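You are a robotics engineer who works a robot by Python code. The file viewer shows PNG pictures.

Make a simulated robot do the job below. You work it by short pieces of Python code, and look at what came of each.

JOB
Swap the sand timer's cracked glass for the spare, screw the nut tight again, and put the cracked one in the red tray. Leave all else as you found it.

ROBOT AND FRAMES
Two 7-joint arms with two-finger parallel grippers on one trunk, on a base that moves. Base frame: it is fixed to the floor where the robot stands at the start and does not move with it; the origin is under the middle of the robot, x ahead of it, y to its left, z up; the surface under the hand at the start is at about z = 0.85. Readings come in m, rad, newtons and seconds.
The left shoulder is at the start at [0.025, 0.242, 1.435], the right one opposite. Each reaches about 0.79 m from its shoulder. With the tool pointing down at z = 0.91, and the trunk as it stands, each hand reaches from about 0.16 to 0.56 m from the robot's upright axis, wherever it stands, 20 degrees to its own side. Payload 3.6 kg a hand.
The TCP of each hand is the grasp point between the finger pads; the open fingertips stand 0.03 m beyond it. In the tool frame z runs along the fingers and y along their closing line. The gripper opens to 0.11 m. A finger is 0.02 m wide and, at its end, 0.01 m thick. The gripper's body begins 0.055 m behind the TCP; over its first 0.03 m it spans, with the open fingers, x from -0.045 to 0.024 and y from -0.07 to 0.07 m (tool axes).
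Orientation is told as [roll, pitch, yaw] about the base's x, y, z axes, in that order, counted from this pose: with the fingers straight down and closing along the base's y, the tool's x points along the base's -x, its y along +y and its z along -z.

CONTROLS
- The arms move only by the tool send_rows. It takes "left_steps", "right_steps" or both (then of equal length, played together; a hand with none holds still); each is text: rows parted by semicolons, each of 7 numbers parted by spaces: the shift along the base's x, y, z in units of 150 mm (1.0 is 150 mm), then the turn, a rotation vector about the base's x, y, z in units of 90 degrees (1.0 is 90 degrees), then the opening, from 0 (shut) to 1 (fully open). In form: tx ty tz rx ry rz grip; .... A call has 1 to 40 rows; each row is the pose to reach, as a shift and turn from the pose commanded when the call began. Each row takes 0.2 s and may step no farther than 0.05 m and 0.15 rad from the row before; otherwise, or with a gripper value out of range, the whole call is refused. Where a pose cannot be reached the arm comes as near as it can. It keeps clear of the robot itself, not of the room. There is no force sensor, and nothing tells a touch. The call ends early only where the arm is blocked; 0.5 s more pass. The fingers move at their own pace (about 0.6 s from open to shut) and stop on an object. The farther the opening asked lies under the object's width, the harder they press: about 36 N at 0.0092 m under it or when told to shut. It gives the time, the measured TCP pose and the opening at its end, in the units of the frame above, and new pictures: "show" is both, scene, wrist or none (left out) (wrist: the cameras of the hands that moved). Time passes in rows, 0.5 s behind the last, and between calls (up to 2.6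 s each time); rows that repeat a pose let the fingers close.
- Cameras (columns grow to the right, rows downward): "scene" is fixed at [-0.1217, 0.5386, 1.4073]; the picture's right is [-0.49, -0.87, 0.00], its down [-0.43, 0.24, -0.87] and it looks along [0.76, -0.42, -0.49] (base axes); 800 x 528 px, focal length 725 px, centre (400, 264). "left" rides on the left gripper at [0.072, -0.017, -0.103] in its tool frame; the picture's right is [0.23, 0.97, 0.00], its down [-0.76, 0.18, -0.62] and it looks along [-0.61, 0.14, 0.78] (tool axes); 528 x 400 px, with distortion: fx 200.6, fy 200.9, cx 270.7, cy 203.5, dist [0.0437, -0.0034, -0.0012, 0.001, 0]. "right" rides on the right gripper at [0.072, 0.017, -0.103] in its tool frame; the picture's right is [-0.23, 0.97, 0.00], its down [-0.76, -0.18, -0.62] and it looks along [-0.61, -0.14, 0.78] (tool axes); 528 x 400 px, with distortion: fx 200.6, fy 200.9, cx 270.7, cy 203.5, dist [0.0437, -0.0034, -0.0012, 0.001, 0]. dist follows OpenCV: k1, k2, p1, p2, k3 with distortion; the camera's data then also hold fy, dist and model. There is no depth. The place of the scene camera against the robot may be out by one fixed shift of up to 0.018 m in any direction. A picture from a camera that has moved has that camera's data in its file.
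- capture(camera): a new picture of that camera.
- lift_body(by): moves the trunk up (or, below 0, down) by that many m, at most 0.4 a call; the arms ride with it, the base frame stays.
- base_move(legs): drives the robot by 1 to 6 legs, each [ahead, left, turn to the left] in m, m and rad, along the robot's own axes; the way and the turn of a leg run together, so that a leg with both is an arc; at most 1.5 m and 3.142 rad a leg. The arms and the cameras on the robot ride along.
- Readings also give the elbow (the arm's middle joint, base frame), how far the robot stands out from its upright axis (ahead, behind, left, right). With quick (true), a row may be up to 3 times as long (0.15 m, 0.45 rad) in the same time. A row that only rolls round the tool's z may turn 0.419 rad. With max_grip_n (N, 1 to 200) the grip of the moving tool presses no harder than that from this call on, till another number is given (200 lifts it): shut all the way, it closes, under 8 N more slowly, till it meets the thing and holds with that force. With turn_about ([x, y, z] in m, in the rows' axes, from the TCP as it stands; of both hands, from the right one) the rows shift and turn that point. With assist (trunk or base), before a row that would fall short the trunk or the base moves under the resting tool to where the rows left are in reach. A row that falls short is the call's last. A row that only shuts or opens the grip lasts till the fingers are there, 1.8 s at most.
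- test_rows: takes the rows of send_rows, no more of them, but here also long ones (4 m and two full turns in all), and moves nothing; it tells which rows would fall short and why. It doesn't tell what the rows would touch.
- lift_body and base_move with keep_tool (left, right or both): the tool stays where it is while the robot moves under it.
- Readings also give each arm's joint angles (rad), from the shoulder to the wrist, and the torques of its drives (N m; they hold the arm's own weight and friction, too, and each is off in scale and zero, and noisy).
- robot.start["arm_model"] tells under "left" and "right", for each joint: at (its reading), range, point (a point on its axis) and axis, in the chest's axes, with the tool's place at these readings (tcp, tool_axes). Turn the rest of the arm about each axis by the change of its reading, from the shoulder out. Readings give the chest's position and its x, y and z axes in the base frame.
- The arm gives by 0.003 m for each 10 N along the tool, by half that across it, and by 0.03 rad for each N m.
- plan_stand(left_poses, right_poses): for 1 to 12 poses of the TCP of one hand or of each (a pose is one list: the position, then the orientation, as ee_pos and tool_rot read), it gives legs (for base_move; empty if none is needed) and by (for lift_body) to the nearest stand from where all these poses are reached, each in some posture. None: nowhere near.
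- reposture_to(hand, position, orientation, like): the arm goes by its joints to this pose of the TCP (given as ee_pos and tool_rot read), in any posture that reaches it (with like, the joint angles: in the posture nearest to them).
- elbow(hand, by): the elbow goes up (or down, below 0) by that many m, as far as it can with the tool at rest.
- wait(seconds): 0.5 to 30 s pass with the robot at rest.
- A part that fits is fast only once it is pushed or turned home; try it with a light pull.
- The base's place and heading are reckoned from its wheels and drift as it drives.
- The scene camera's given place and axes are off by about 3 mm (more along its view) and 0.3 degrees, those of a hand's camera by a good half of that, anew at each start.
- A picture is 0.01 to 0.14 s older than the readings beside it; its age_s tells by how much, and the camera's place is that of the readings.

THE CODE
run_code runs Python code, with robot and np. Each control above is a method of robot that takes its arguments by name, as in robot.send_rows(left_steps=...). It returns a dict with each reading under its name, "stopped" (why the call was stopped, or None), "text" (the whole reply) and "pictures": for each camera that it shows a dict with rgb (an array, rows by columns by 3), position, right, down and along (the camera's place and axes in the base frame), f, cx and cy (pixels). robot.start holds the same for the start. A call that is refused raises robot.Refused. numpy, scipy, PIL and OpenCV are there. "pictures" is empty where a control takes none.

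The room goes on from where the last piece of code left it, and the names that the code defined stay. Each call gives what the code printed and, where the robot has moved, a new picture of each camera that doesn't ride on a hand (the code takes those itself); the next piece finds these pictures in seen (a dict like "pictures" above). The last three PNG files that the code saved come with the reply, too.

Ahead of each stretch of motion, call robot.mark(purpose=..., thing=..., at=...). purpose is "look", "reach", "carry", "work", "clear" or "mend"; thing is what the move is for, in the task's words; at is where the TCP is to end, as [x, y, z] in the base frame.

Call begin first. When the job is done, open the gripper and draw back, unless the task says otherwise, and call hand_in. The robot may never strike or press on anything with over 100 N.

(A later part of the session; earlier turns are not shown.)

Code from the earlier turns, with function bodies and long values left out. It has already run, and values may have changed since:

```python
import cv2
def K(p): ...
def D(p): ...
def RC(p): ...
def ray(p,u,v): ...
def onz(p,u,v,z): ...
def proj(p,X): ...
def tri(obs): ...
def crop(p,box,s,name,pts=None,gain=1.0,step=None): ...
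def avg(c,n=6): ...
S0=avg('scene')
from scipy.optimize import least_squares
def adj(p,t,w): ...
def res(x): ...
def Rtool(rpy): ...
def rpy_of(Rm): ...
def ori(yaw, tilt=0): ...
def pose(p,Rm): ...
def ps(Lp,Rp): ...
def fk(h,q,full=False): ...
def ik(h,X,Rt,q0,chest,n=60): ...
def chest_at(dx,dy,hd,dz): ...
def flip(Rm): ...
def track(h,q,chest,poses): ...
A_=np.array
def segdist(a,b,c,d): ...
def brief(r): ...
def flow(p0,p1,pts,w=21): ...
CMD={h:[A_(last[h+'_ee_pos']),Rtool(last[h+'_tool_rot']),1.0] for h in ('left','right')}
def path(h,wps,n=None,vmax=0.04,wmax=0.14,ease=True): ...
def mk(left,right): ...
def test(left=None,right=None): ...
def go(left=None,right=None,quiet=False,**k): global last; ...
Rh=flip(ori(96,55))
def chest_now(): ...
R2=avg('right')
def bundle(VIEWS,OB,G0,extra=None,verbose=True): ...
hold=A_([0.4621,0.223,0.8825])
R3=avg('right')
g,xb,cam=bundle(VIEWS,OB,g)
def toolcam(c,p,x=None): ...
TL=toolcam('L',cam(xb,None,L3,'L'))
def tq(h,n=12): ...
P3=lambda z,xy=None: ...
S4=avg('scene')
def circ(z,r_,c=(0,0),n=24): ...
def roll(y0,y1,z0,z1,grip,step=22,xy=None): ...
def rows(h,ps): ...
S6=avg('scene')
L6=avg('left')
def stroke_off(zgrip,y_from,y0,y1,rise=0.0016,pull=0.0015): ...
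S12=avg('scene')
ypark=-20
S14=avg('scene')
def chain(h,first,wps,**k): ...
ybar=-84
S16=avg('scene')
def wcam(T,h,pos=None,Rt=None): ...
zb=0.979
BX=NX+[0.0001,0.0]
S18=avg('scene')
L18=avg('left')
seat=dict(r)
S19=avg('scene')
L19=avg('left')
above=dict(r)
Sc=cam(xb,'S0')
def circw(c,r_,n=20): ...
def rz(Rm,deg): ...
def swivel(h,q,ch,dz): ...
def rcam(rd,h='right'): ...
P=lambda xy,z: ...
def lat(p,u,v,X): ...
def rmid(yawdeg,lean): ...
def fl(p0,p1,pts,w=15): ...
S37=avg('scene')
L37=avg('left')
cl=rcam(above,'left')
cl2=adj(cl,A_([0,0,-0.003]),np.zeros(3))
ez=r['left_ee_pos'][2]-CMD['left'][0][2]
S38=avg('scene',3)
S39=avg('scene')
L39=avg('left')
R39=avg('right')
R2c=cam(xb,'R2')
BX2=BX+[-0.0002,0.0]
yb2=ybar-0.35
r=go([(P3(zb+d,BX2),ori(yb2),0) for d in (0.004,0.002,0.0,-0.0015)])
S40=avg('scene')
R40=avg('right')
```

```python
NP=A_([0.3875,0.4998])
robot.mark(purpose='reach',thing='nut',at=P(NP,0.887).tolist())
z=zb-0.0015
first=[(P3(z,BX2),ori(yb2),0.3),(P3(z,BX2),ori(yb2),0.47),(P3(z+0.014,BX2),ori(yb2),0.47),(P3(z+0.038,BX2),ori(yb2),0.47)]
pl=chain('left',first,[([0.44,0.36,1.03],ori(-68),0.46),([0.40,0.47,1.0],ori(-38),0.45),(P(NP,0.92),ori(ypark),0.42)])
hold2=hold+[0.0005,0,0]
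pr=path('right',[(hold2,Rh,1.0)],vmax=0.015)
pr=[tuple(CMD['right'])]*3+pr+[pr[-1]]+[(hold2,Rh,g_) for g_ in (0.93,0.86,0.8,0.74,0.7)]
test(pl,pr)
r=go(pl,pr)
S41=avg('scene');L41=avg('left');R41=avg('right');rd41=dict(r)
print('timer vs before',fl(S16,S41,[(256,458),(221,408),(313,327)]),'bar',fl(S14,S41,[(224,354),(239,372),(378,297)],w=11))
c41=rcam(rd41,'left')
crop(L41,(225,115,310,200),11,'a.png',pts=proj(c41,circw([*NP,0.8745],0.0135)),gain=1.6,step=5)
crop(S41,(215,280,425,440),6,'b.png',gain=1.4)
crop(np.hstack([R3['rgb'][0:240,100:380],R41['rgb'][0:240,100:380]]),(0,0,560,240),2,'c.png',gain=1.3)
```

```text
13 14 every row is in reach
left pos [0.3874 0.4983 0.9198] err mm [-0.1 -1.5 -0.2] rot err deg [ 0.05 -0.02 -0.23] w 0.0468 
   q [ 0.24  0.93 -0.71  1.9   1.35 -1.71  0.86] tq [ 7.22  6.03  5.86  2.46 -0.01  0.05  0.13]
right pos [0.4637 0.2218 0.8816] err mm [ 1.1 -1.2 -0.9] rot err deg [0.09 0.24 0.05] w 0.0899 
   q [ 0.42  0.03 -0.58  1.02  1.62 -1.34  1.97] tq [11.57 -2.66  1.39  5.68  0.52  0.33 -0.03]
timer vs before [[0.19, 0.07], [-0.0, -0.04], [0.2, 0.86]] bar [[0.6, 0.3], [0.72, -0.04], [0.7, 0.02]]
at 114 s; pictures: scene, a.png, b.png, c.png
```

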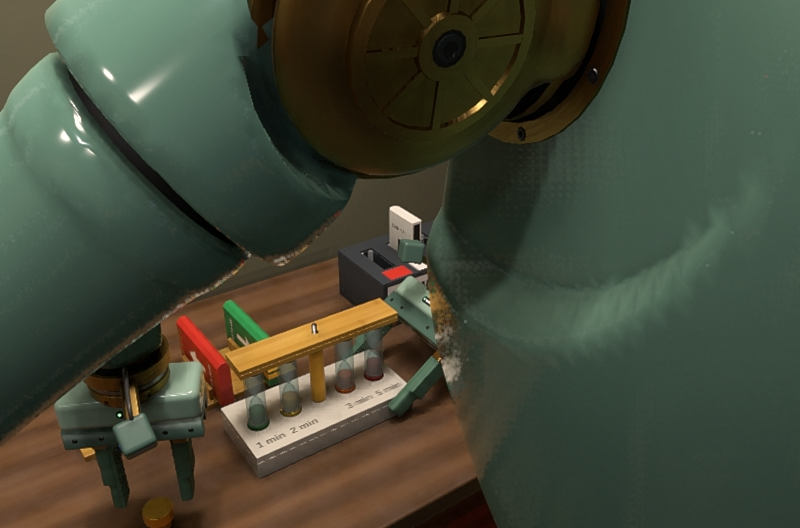

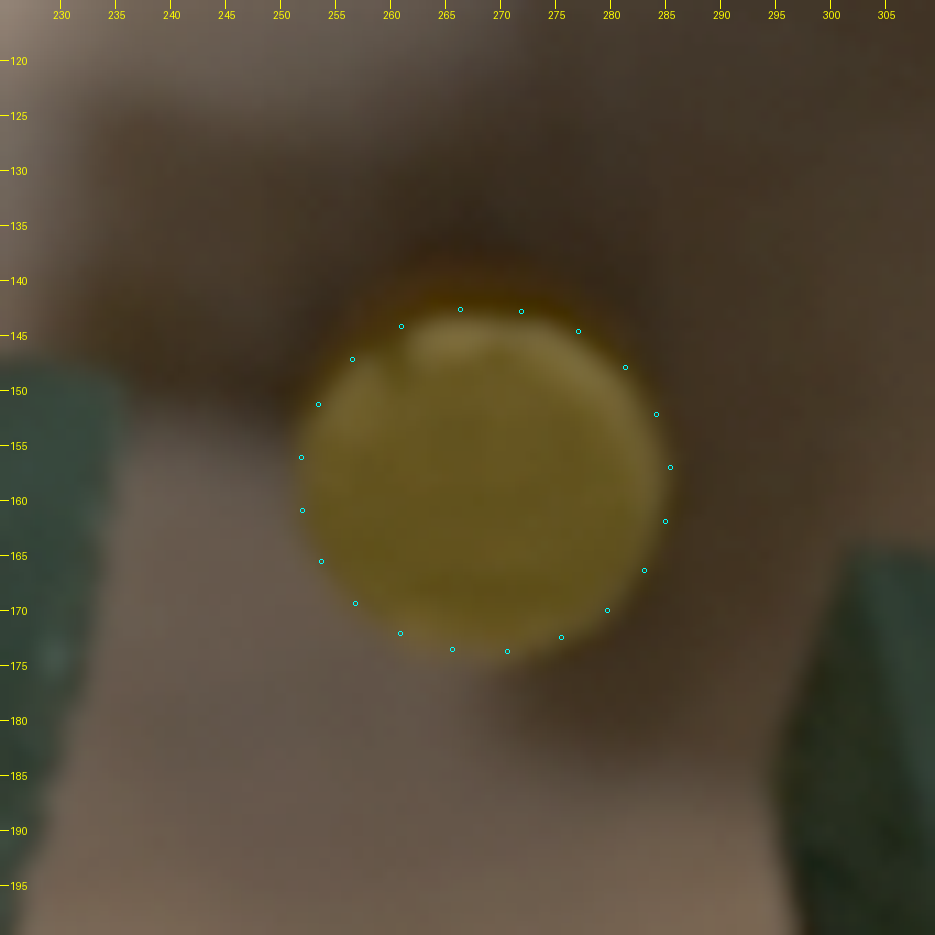

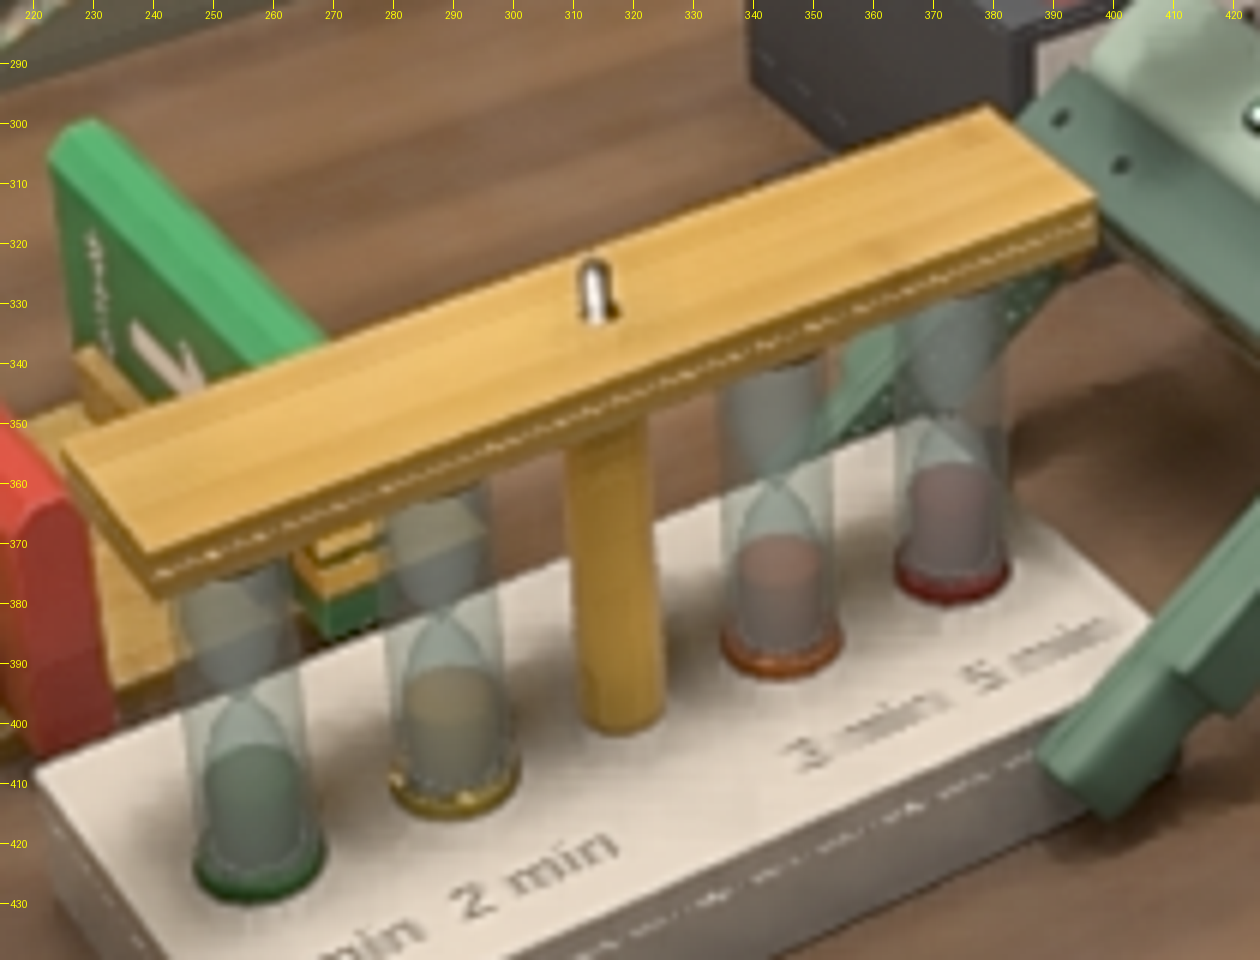

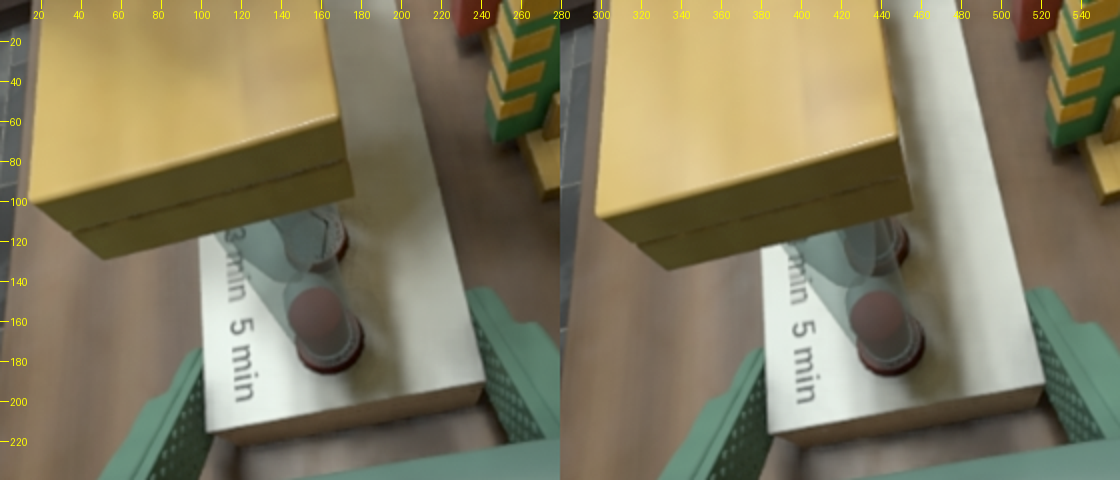

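```python
NP2=NP+[0.0005,0.0008];zn=0.8865
r=go([(P(NP2,z),ori(ypark),g_) for z,g_ in ((0.908,0.41),(0.894,0.39),(zn,0.37),(zn,0.3),(zn,0.2),(zn,0.0))])
S42=avg('scene');L42=avg('left');rd42=dict(r)
crop(L42,(225,135,310,215),11,'a.png',pts=proj(TL,circ(0.0115,0.0135)),gain=1.7,step=5)
```

```text
left pos [0.3888 0.4987 0.8852] err mm [ 0.8 -1.9 -1.3] rot err deg [0.04 0.11 0.29] w 0.0261 
   q [ 0.22  0.87 -0.72  1.8   1.26 -1.63  0.79] tq [7.32 6.39 5.84 2.67 0.01 0.1  0.09]
at 117 s; pictures: scene, a.png
```

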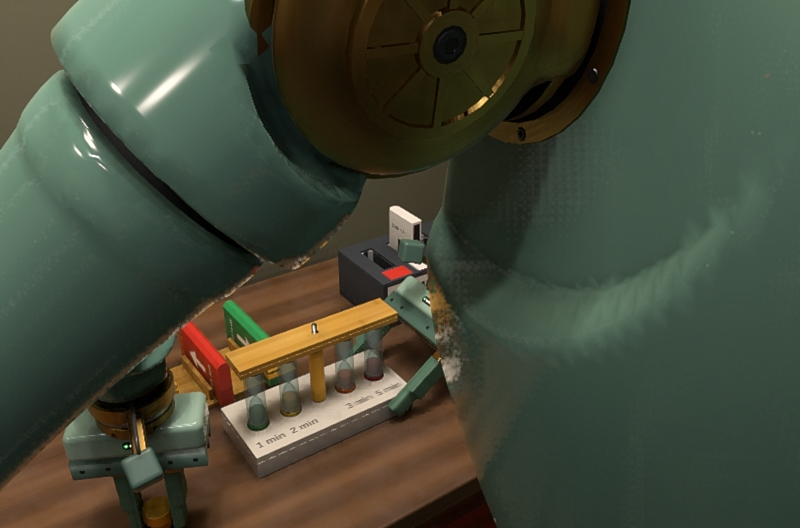

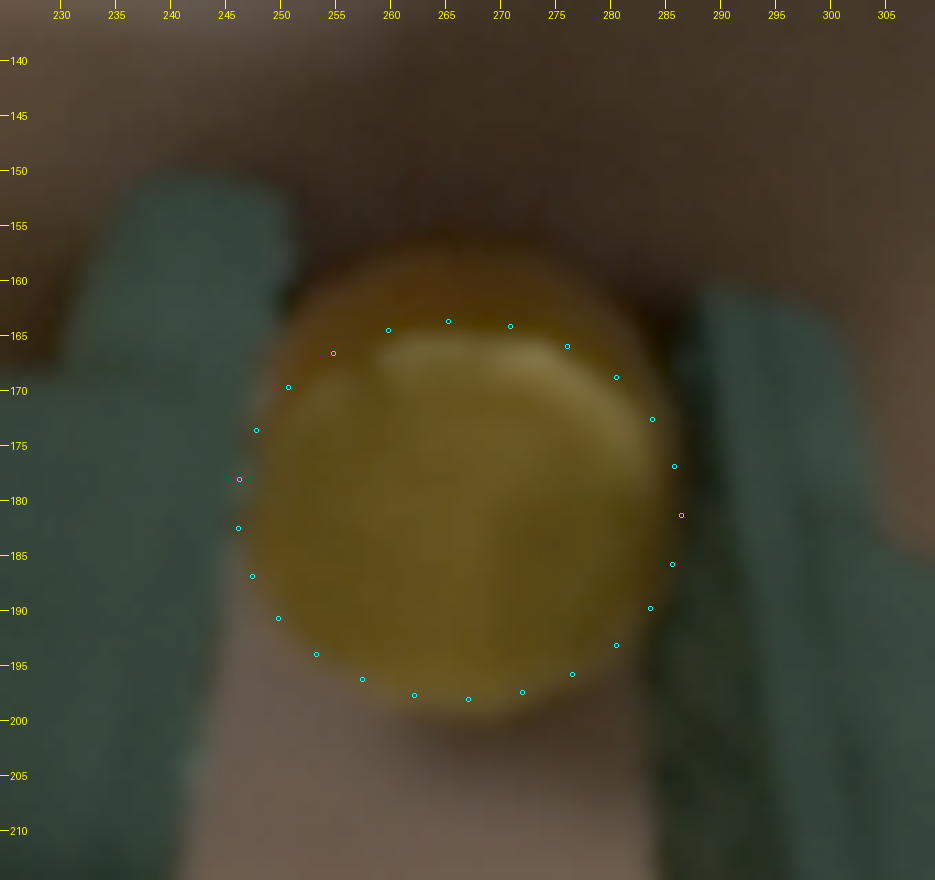

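```python
robot.mark(purpose='carry',thing='nut',at=P3(1.006).tolist())
NX=A_([0.4545,0.3104])
pl=chain('left',[(P(NP2,zn+0.01),ori(ypark),0)],[(P(NP2+[0.004,-0.008],0.97),ori(ypark+14),0),([0.415,0.44,1.03],ori(15),0),([0.45,0.33,1.034],ori(40),0),(P3(1.026),ori(45),0),(P3(1.0145),ori(45),0)],vmax=0.035)
test(pl);r=go(pl)
S43=avg('scene');L43=avg('left');rd43=dict(r)
crop(np.hstack([S6['rgb'][270:350,285:345],S43['rgb'][270:350,285:345]]),(0,0,120,80),11,'a.png',gain=1.7)
crop(np.hstack([L6['rgb'][40:240,170:380],L43['rgb'][40:240,170:380]]),(0,0,420,200),3,'b.png',gain=1.5)
crop(L43,(225,135,310,215),9,'c.png',pts=proj(TL,circ(0.0115,0.0135)),gain=1.7,step=5)
```

```text
11 0 every row is in reach
left pos [0.455  0.3111 1.0162] err mm [0.5 0.7 1.7] rot err deg [-0.12 -0.2  -0.08] w 0.0261 
   q [ 0.78  0.5  -1.04  1.84  1.68 -2.22  2.65] tq [11.28  0.19  6.38  2.6  -0.09  0.19  0.12]
at 119 s; pictures: scene, a.png, b.png, c.png
```

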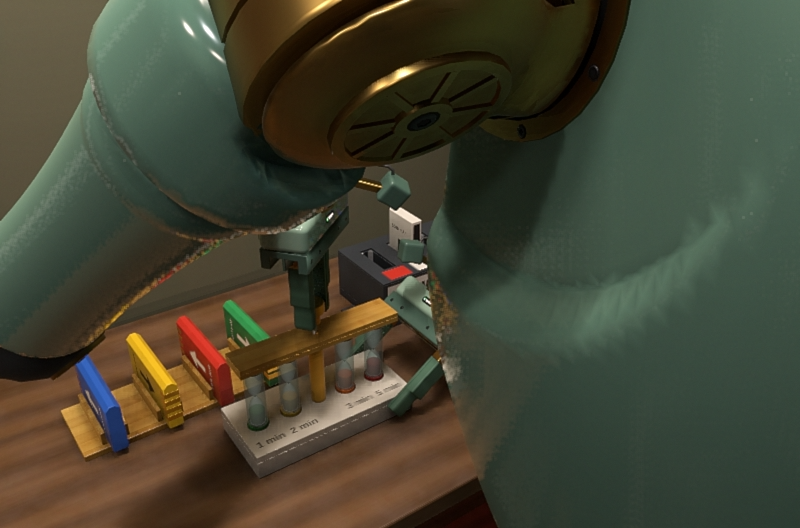

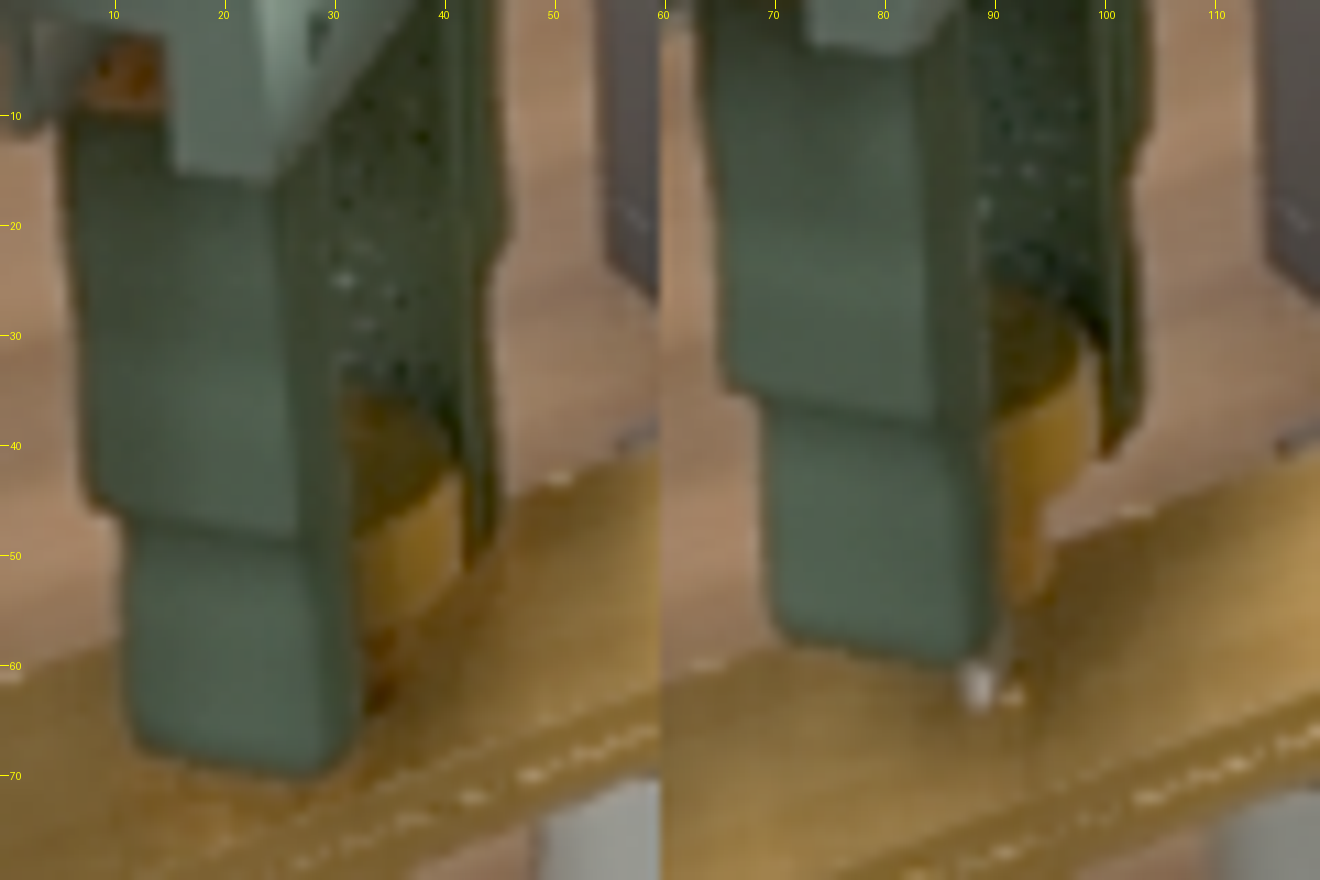

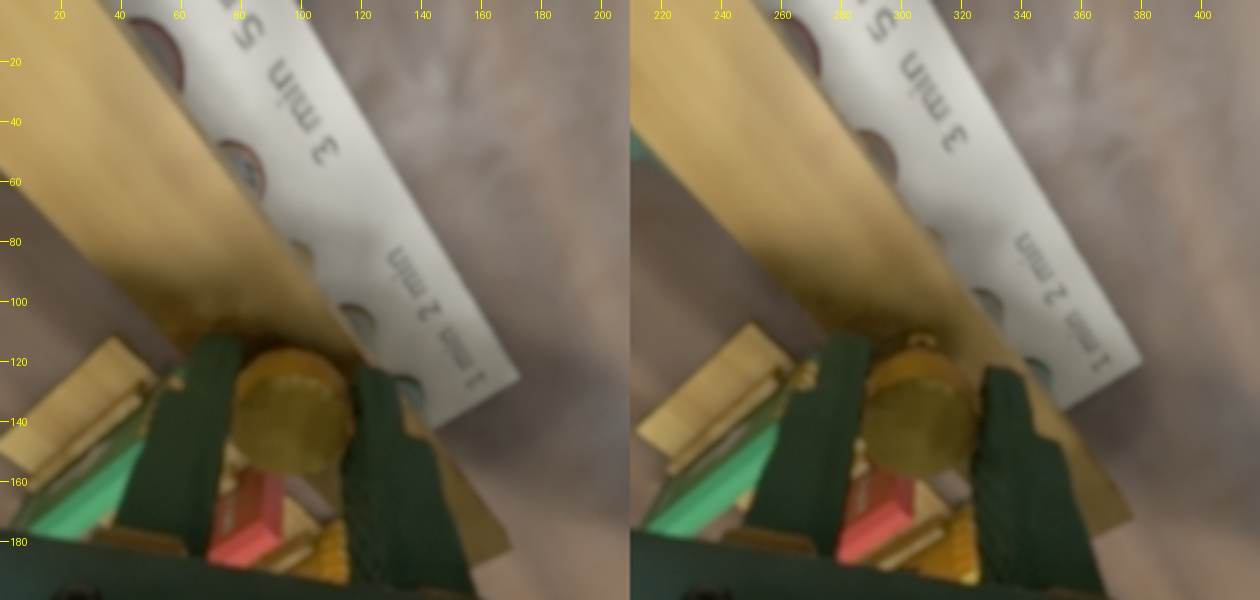

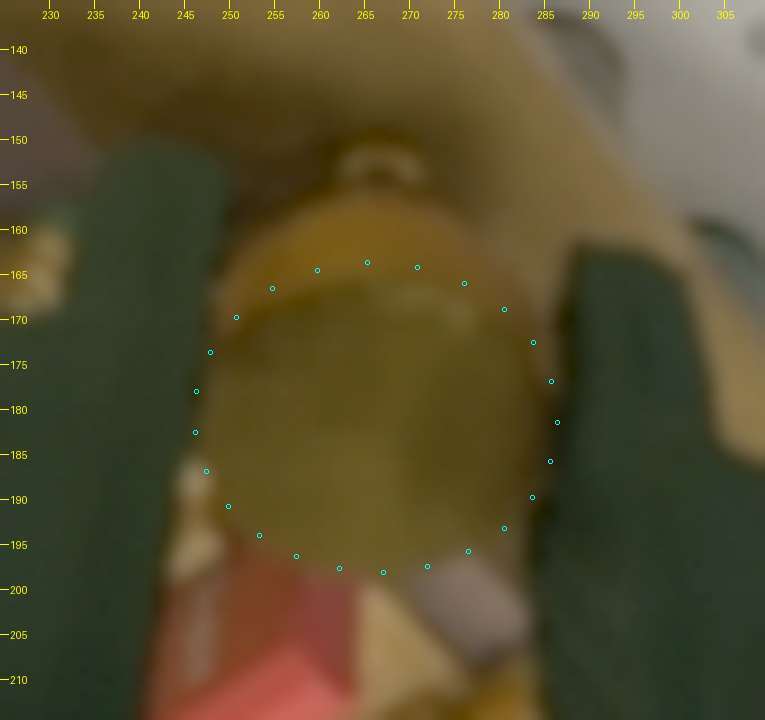

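```python
def rel_pose(p0,p1,c0,pts,dz,w=15):
    """how far the hand has moved against the timer between two hand pictures (first camera c0)"""
    X=[onz(c0,u,v,z) for u,v,z in pts];guess=proj(adj(c0,A_([0,0,dz]),np.zeros(3)),X)
    g0=cv2.cvtColor(p0['rgb'],cv2.COLOR_RGB2GRAY).astype(np.float32);g1=cv2.cvtColor(p1['rgb'],cv2.COLOR_RGB2GRAY).astype(np.float32);uv=[]
    for (u,v,z),(a,b) in zip(pts,guess):
        t=cv2.getRectSubPix(g0,(w,w),(float(u),float(v)));big=cv2.getRectSubPix(g1,(w+8,w+8),(float(a),float(b)))
        m=cv2.matchTemplate(big,t,cv2.TM_CCOEFF_NORMED);j,i=np.unravel_index(m.argmax(),m.shape);j=min(max(j,1),7);i=min(max(i,1),7)
        uv.append((a+i-4+(m[j,i-1]-m[j,i+1])/(2*(m[j,i-1]-2*m[j,i]+m[j,i+1])),b+j-4+(m[j-1,i]-m[j+1,i])/(2*(m[j-1,i]-2*m[j,i]+m[j+1,i]))))
    f=lambda x:np.r_[(proj(adj(c0,x[:3],x[3:]),X)-uv).ravel()/0.25,x[3:]/0.004,(x[2]-dz)/0.001]
    s=least_squares(f,np.r_[0,0,dz,0,0,0],x_scale=0.001);return s.x,s.fun[:-4].std()*0.25
c6=wcam(TL,'left',A_([0.4548,0.3097,1.0029]),ori(45))
feat=[(252,52,.8796),(264,66,.8796),(277,89,.8796),(302,127,.8796),(312,145,.8796),(320,155,.8796),(328,167,.8796),(342,166,.8796),(288,143,.8796)]
x,e=rel_pose(L6,L43,c6,feat,0.013);print(x,e)
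lever=A_([0.4548,0.3097,1.0029-0.034])-c6['position'];print('nut foot shift mm',(x[:3]+np.cross(x[3:],lever))*1000)
print('axis in left cam',proj(TL,[[0,0,0.049],[0,0,0.04]]))
print('timer now vs S6',fl(S6,S43,[(256,458),(221,408),(317,398)]))
crop(S43,(300,295,332,340),22,'a.png',gain=1.8,step=2)
crop(S0,(296,300,332,345),22,'b.png',gain=1.2,step=2)
```

```text
[ 0.0011  0.0008  0.0125  0.0002  0.0009 -0.0021] 0.2561523238113712
nut foot shift mm [ 1.0969  0.7527 12.4776]
axis in left cam [[266.8543 157.0764]
 [266.7331 162.2201]]
timer now vs S6 [[0.98, 0.11], [0.25, 0.07], [0.34, 0.18]]
at 119 s; pictures: a.png, b.png
```

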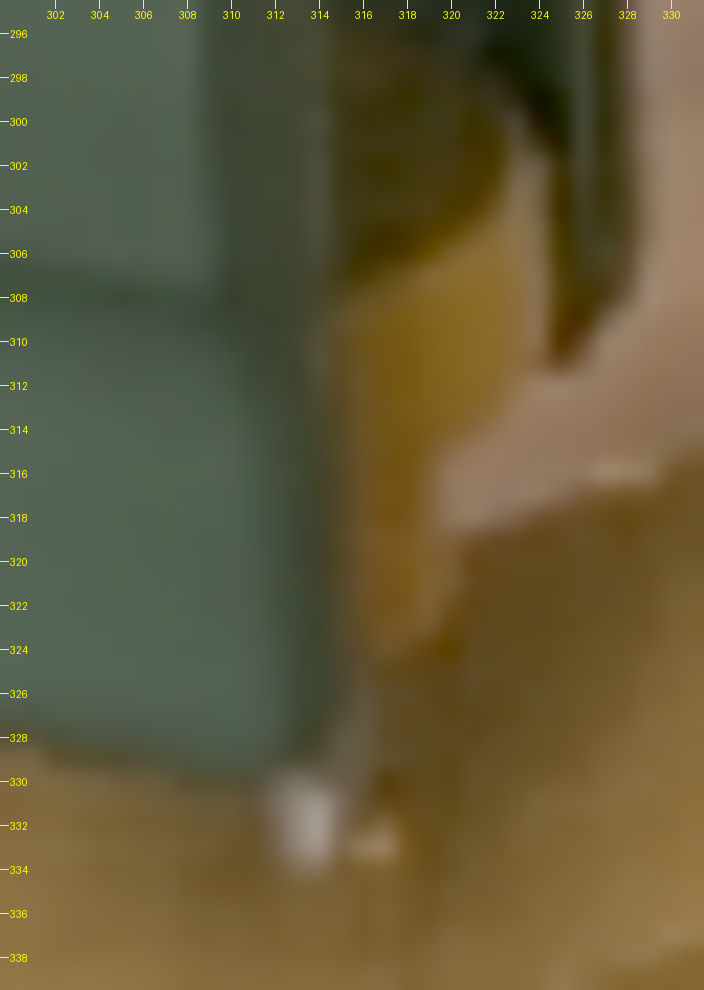

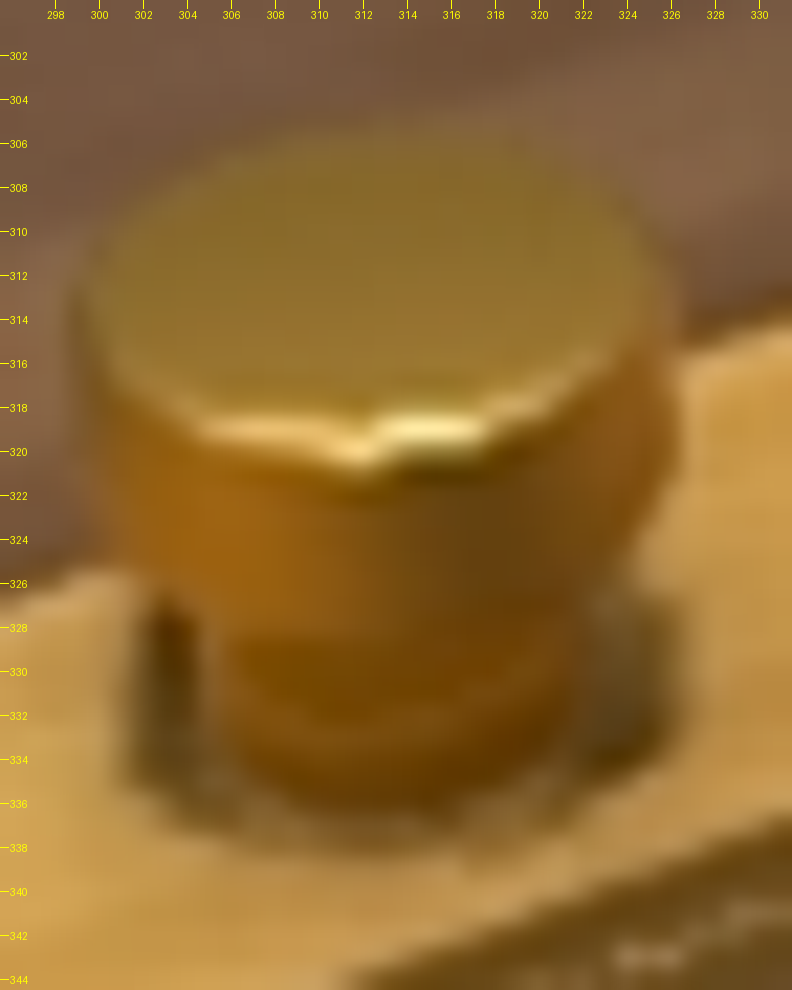

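```python
NX=NX+[-0.0009,-0.001]
r=go([(P3(1.0115),ori(45),0)])
S44=avg('scene');L44=avg('left');rd44=dict(r)
x,e=rel_pose(L6,L44,c6,feat,0.0095);print('nut foot shift mm',(x[:3]+np.cross(x[3:],lever))*1000,e)
crop(S44,(300,295,332,340),22,'a.png',gain=1.8,step=2)
```

```text
left pos [0.4536 0.3093 1.0123] err mm [ 0.  -0.1  0.8] rot err deg [ 0.04 -0.12 -0.19] w 0.0261 
   q [ 0.75  0.49 -1.02  1.84  1.67 -2.24  2.64] tq [10.99 -0.46  6.2   2.66 -0.07  0.15  0.1 ]
nut foot shift mm [-0.3185  0.1124  9.1456] 0.15699488078199694
at 120 s; pictures: scene, a.png
```

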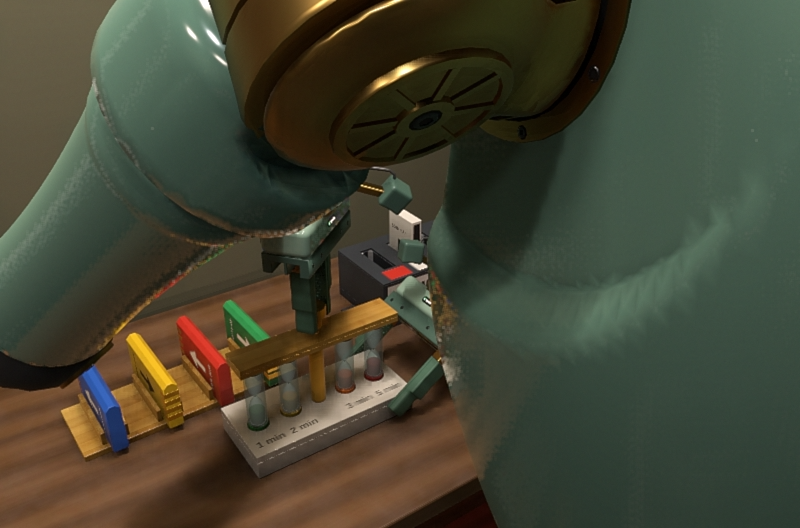

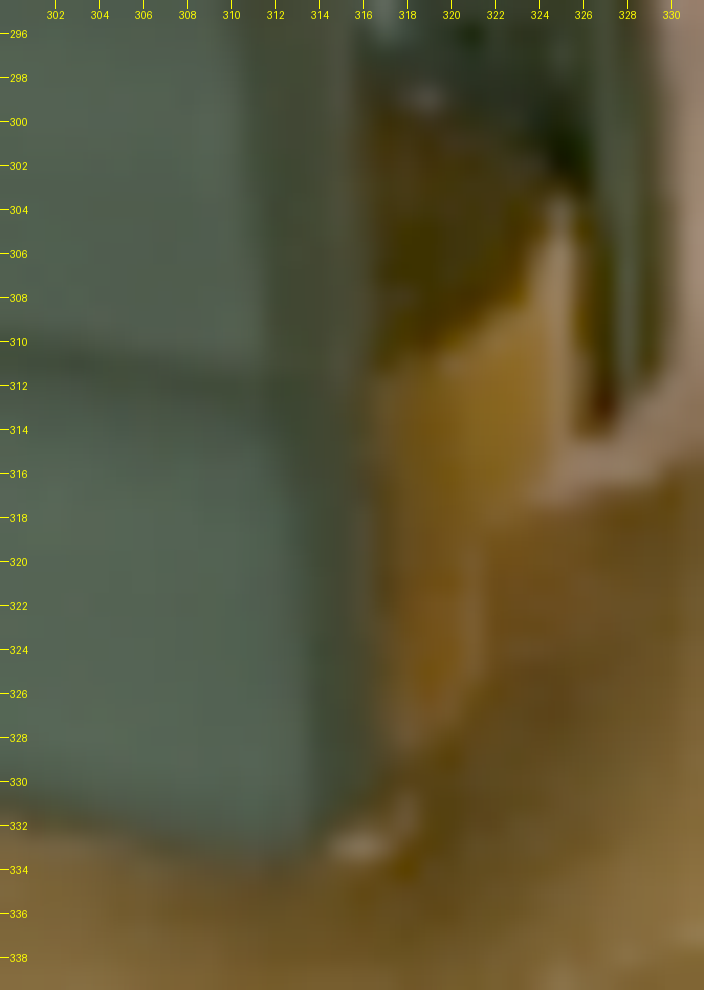

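```python
robot.mark(purpose='work',thing='nut',at=P3(1.001).tolist())
r=go([(P3(z),ori(45),0) for z in (1.009,1.0065,1.004)])
S45=avg('scene');L45=avg('left');rd45=dict(r)
x,e=rel_pose(L6,L45,c6,feat,0.003);print('hand shift vs L6 mm',(x[:3]+np.cross(x[3:],lever))*1000,e)
crop(np.hstack([S12['rgb'][285:345,292:335],S44['rgb'][285:345,292:335],S45['rgb'][285:345,292:335]]),(0,0,129,60),11,'a.png',gain=1.8)
crop(L45,(225,135,310,215),9,'c.png',pts=proj(TL,circ(0.0115,0.0135)),gain=1.7,step=5)
```

```text
left pos [0.4544 0.3085 1.0081] err mm [ 0.8 -0.9  4.1] rot err deg [-0.12 -0.12 -0.14] w 0.0261 
   q [ 0.74  0.48 -1.02  1.83  1.65 -2.22  2.62] tq [ 8.89  0.09  3.7   0.59 -0.26  0.23  0.13]
hand shift vs L6 mm [-0.356  -1.0022  3.8265] 0.11646003253896034
at 120 s; pictures: scene, a.png, c.png
```

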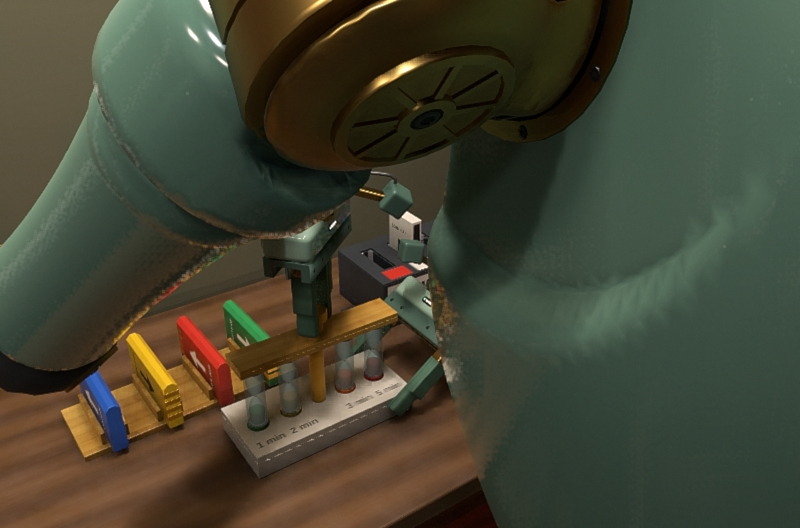

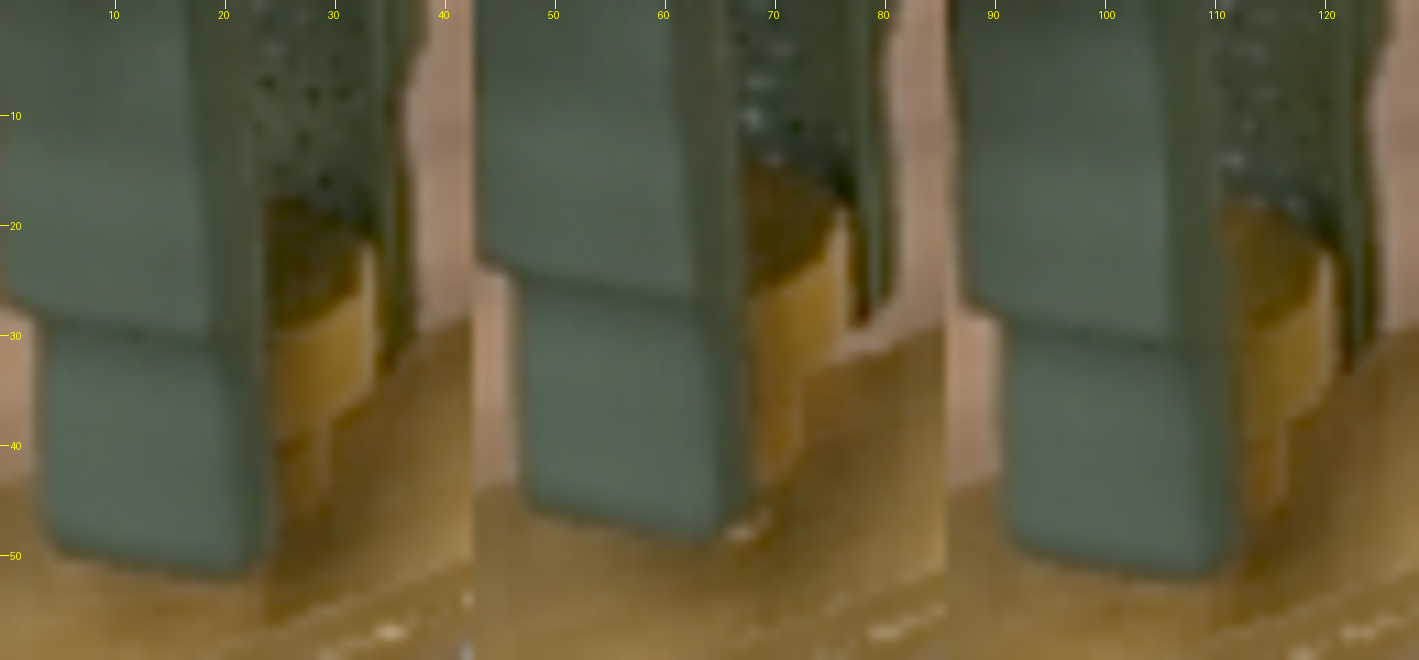

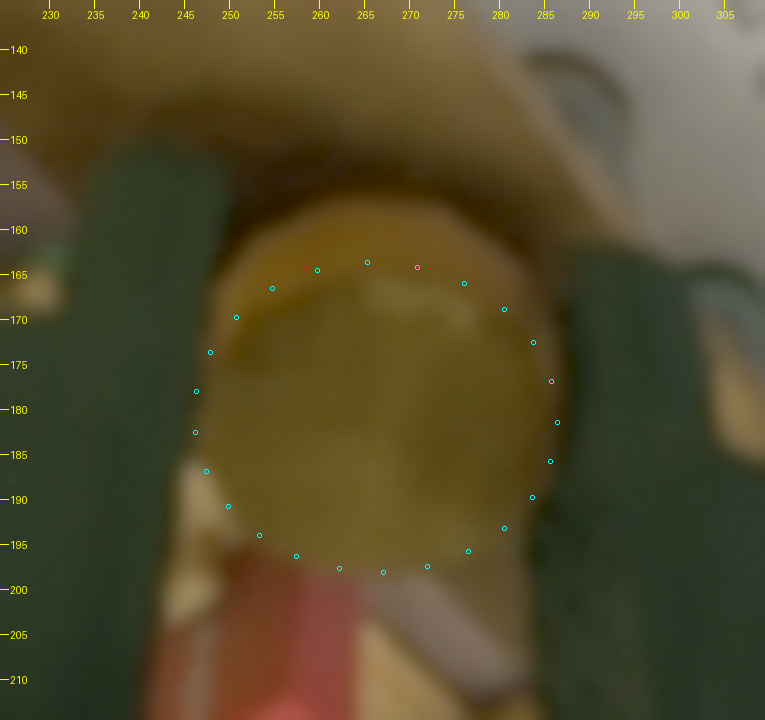

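```python
NX=NX+[0.0002,0.0006]
p=roll(45,-245,1.0048,1.0042,0,step=17)
test(p);r=go(p);screwed=290
S46=avg('scene');L46=avg('left');rd46=dict(r)
print('timer',fl(S45,S46,[(256,458),(221,408),(378,297)]))
crop(S46,(280,280,350,350),12,'a.png',gain=1.8)
crop(L46,(225,135,310,215),9,'c.png',pts=proj(TL,circ(0.0115,0.0135)),gain=1.7,step=5)
```

```text
18 0 every row is in reach
left pos [0.455  0.3083 1.0055] err mm [ 1.2 -1.7  1.3] rot err deg [-0.11 -0.18  0.11] w 0.0261 
   q [ 0.65  0.42 -0.89  1.82  1.64 -2.37 -2.42] tq [ 9.53  0.16  3.95  1.75 -0.08 -0.08  0.07]
timer [[-0.1, -0.24], [0.18, -0.26], [0.25, 0.02]]
at 124 s; pictures: scene, a.png, c.png
```

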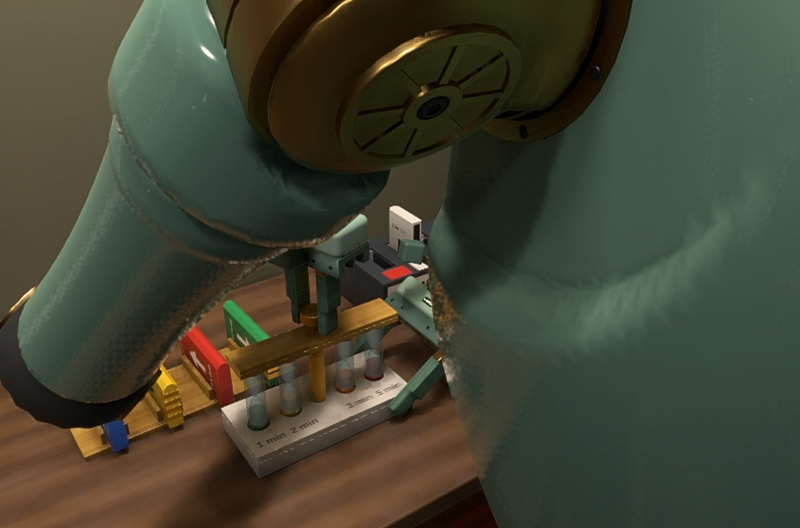

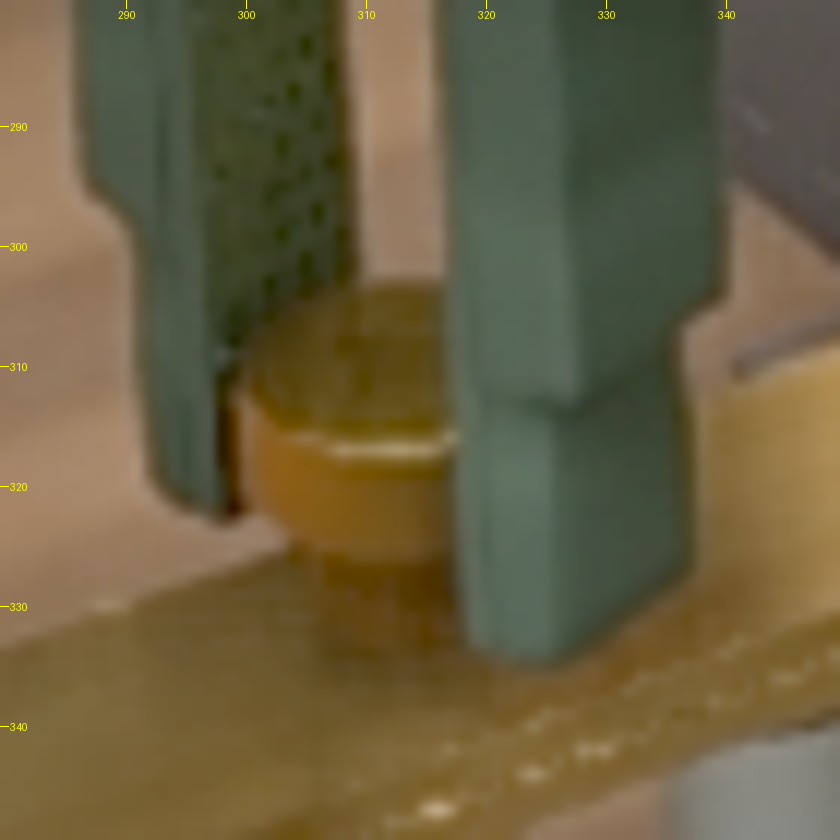

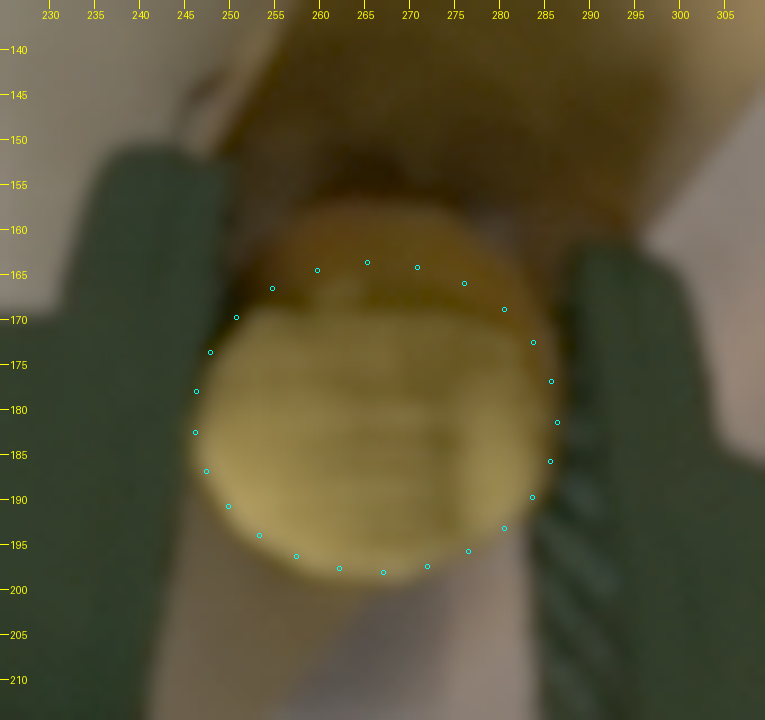

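```python
def stroke_on(zgrip,y_from,y0,y1,sink=0.0016,step=20):
    p=[(P3(zgrip),ori(y_from),0.2),(P3(zgrip),ori(y_from),0.37)]
    p+=roll(y_from,y0,zgrip,zgrip,0.37,step=23)
    p+=[(P3(zgrip),ori(y0),0.36),(P3(zgrip),ori(y0),0.0)]
    p+=roll(y0,y1,zgrip,zgrip-sink,0,step=step)
    return p
NX=A_([0.454,0.3102])
def nut_v(S): # column profile over the nut, to follow its height
    return S['rgb'][296:340,309:315].astype(float).mean((1,2))
prev=S46;ims=[S0,S46]
for zgr in (1.0058,1.0048):
    r=go(stroke_on(zgr,-245,45,-245));screwed+=290
    S=avg('scene');ims.append(S);print(screwed,'nut',fl(prev,S,[(308,316)],w=15),'timer',fl(S45,S,[(256,458),(221,408),(378,297)]));prev=S
    if r['stopped'] or abs(r['left_joint torques'][6]-0.1)>0.2: break
S47=S;L47=avg('left')
crop(np.hstack([i['rgb'][295:345,294:326] for i in ims]),(0,0,32*len(ims),50),11,'a.png',gain=1.7,step=5)
```

```text
left pos [0.4532 0.3101 1.004 ] err mm [-0.8 -0.1 -0.2] rot err deg [ 0.16  0.07 -0.24] w 0.0261 
   q [ 0.65  0.42 -0.9   1.82  1.64 -2.36 -2.43] tq [ 9.9  -1.72  4.24  2.48  0.23  0.47  0.06]
580 nut [[0.22, 0.9]] timer [[0.24, -0.11], [0.31, -0.24], [0.3, -0.05]]
left pos [0.454  0.3104 1.0033] err mm [0.  0.2 0.1] rot err deg [ 0.18  0.15 -0.24] w 0.0262 
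   q [ 0.65  0.43 -0.9   1.82  1.63 -2.34 -2.44] tq [ 9.63 -1.21  4.72  2.31  0.09  0.23  0.08]
870 nut [[-0.33, 0.27]] timer [[0.33, -0.22], [0.3, -0.24], [0.24, -0.08]]
at 139 s; pictures: scene, a.png
```

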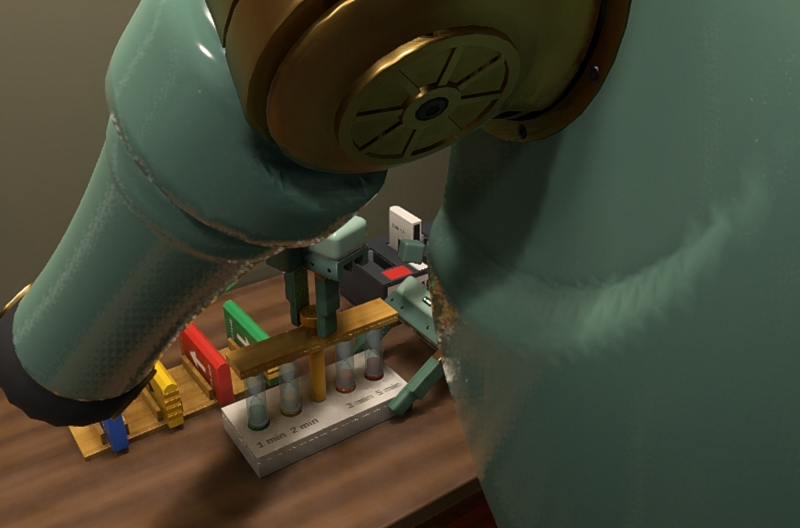

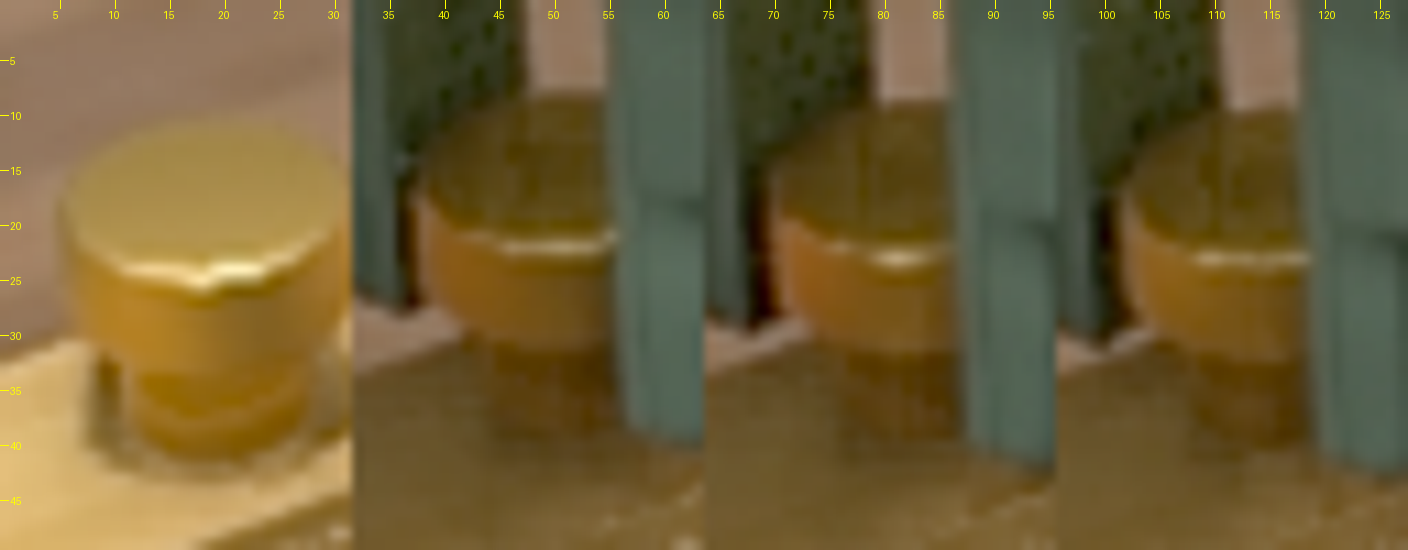

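```python
r=go(stroke_on(1.004,-245,45,-245,sink=0.0012));screwed+=290
S48=avg('scene');ims.append(S48);print(screwed,'nut',fl(S47,S48,[(308,316)],w=15),'timer',fl(S45,S48,[(256,458),(221,408),(378,297)]),'right tq',r['right_joint torques'])
crop(np.hstack([i['rgb'][295:345,294:326] for i in [S4]+ims[-3:]]),(0,0,128,50),11,'a.png',gain=1.7,step=5)
```

```text
left pos [0.454  0.3088 1.0017] err mm [ 0.  -1.4 -1.1] rot err deg [ 0.06  0.15 -0.12] w 0.0262 
   q [ 0.66  0.43 -0.91  1.81  1.63 -2.33 -2.44] tq [10.64 -0.06  5.05  2.51  0.11 -0.18  0.06]
1160 nut [[0.76, 0.95]] timer [[0.14, -0.19], [0.32, -0.17], [0.27, -0.06]] right tq [11.67, -2.76, 1.66, 5.71, 0.54, 0.42, 0.07]
at 147 s; pictures: scene, a.png
```

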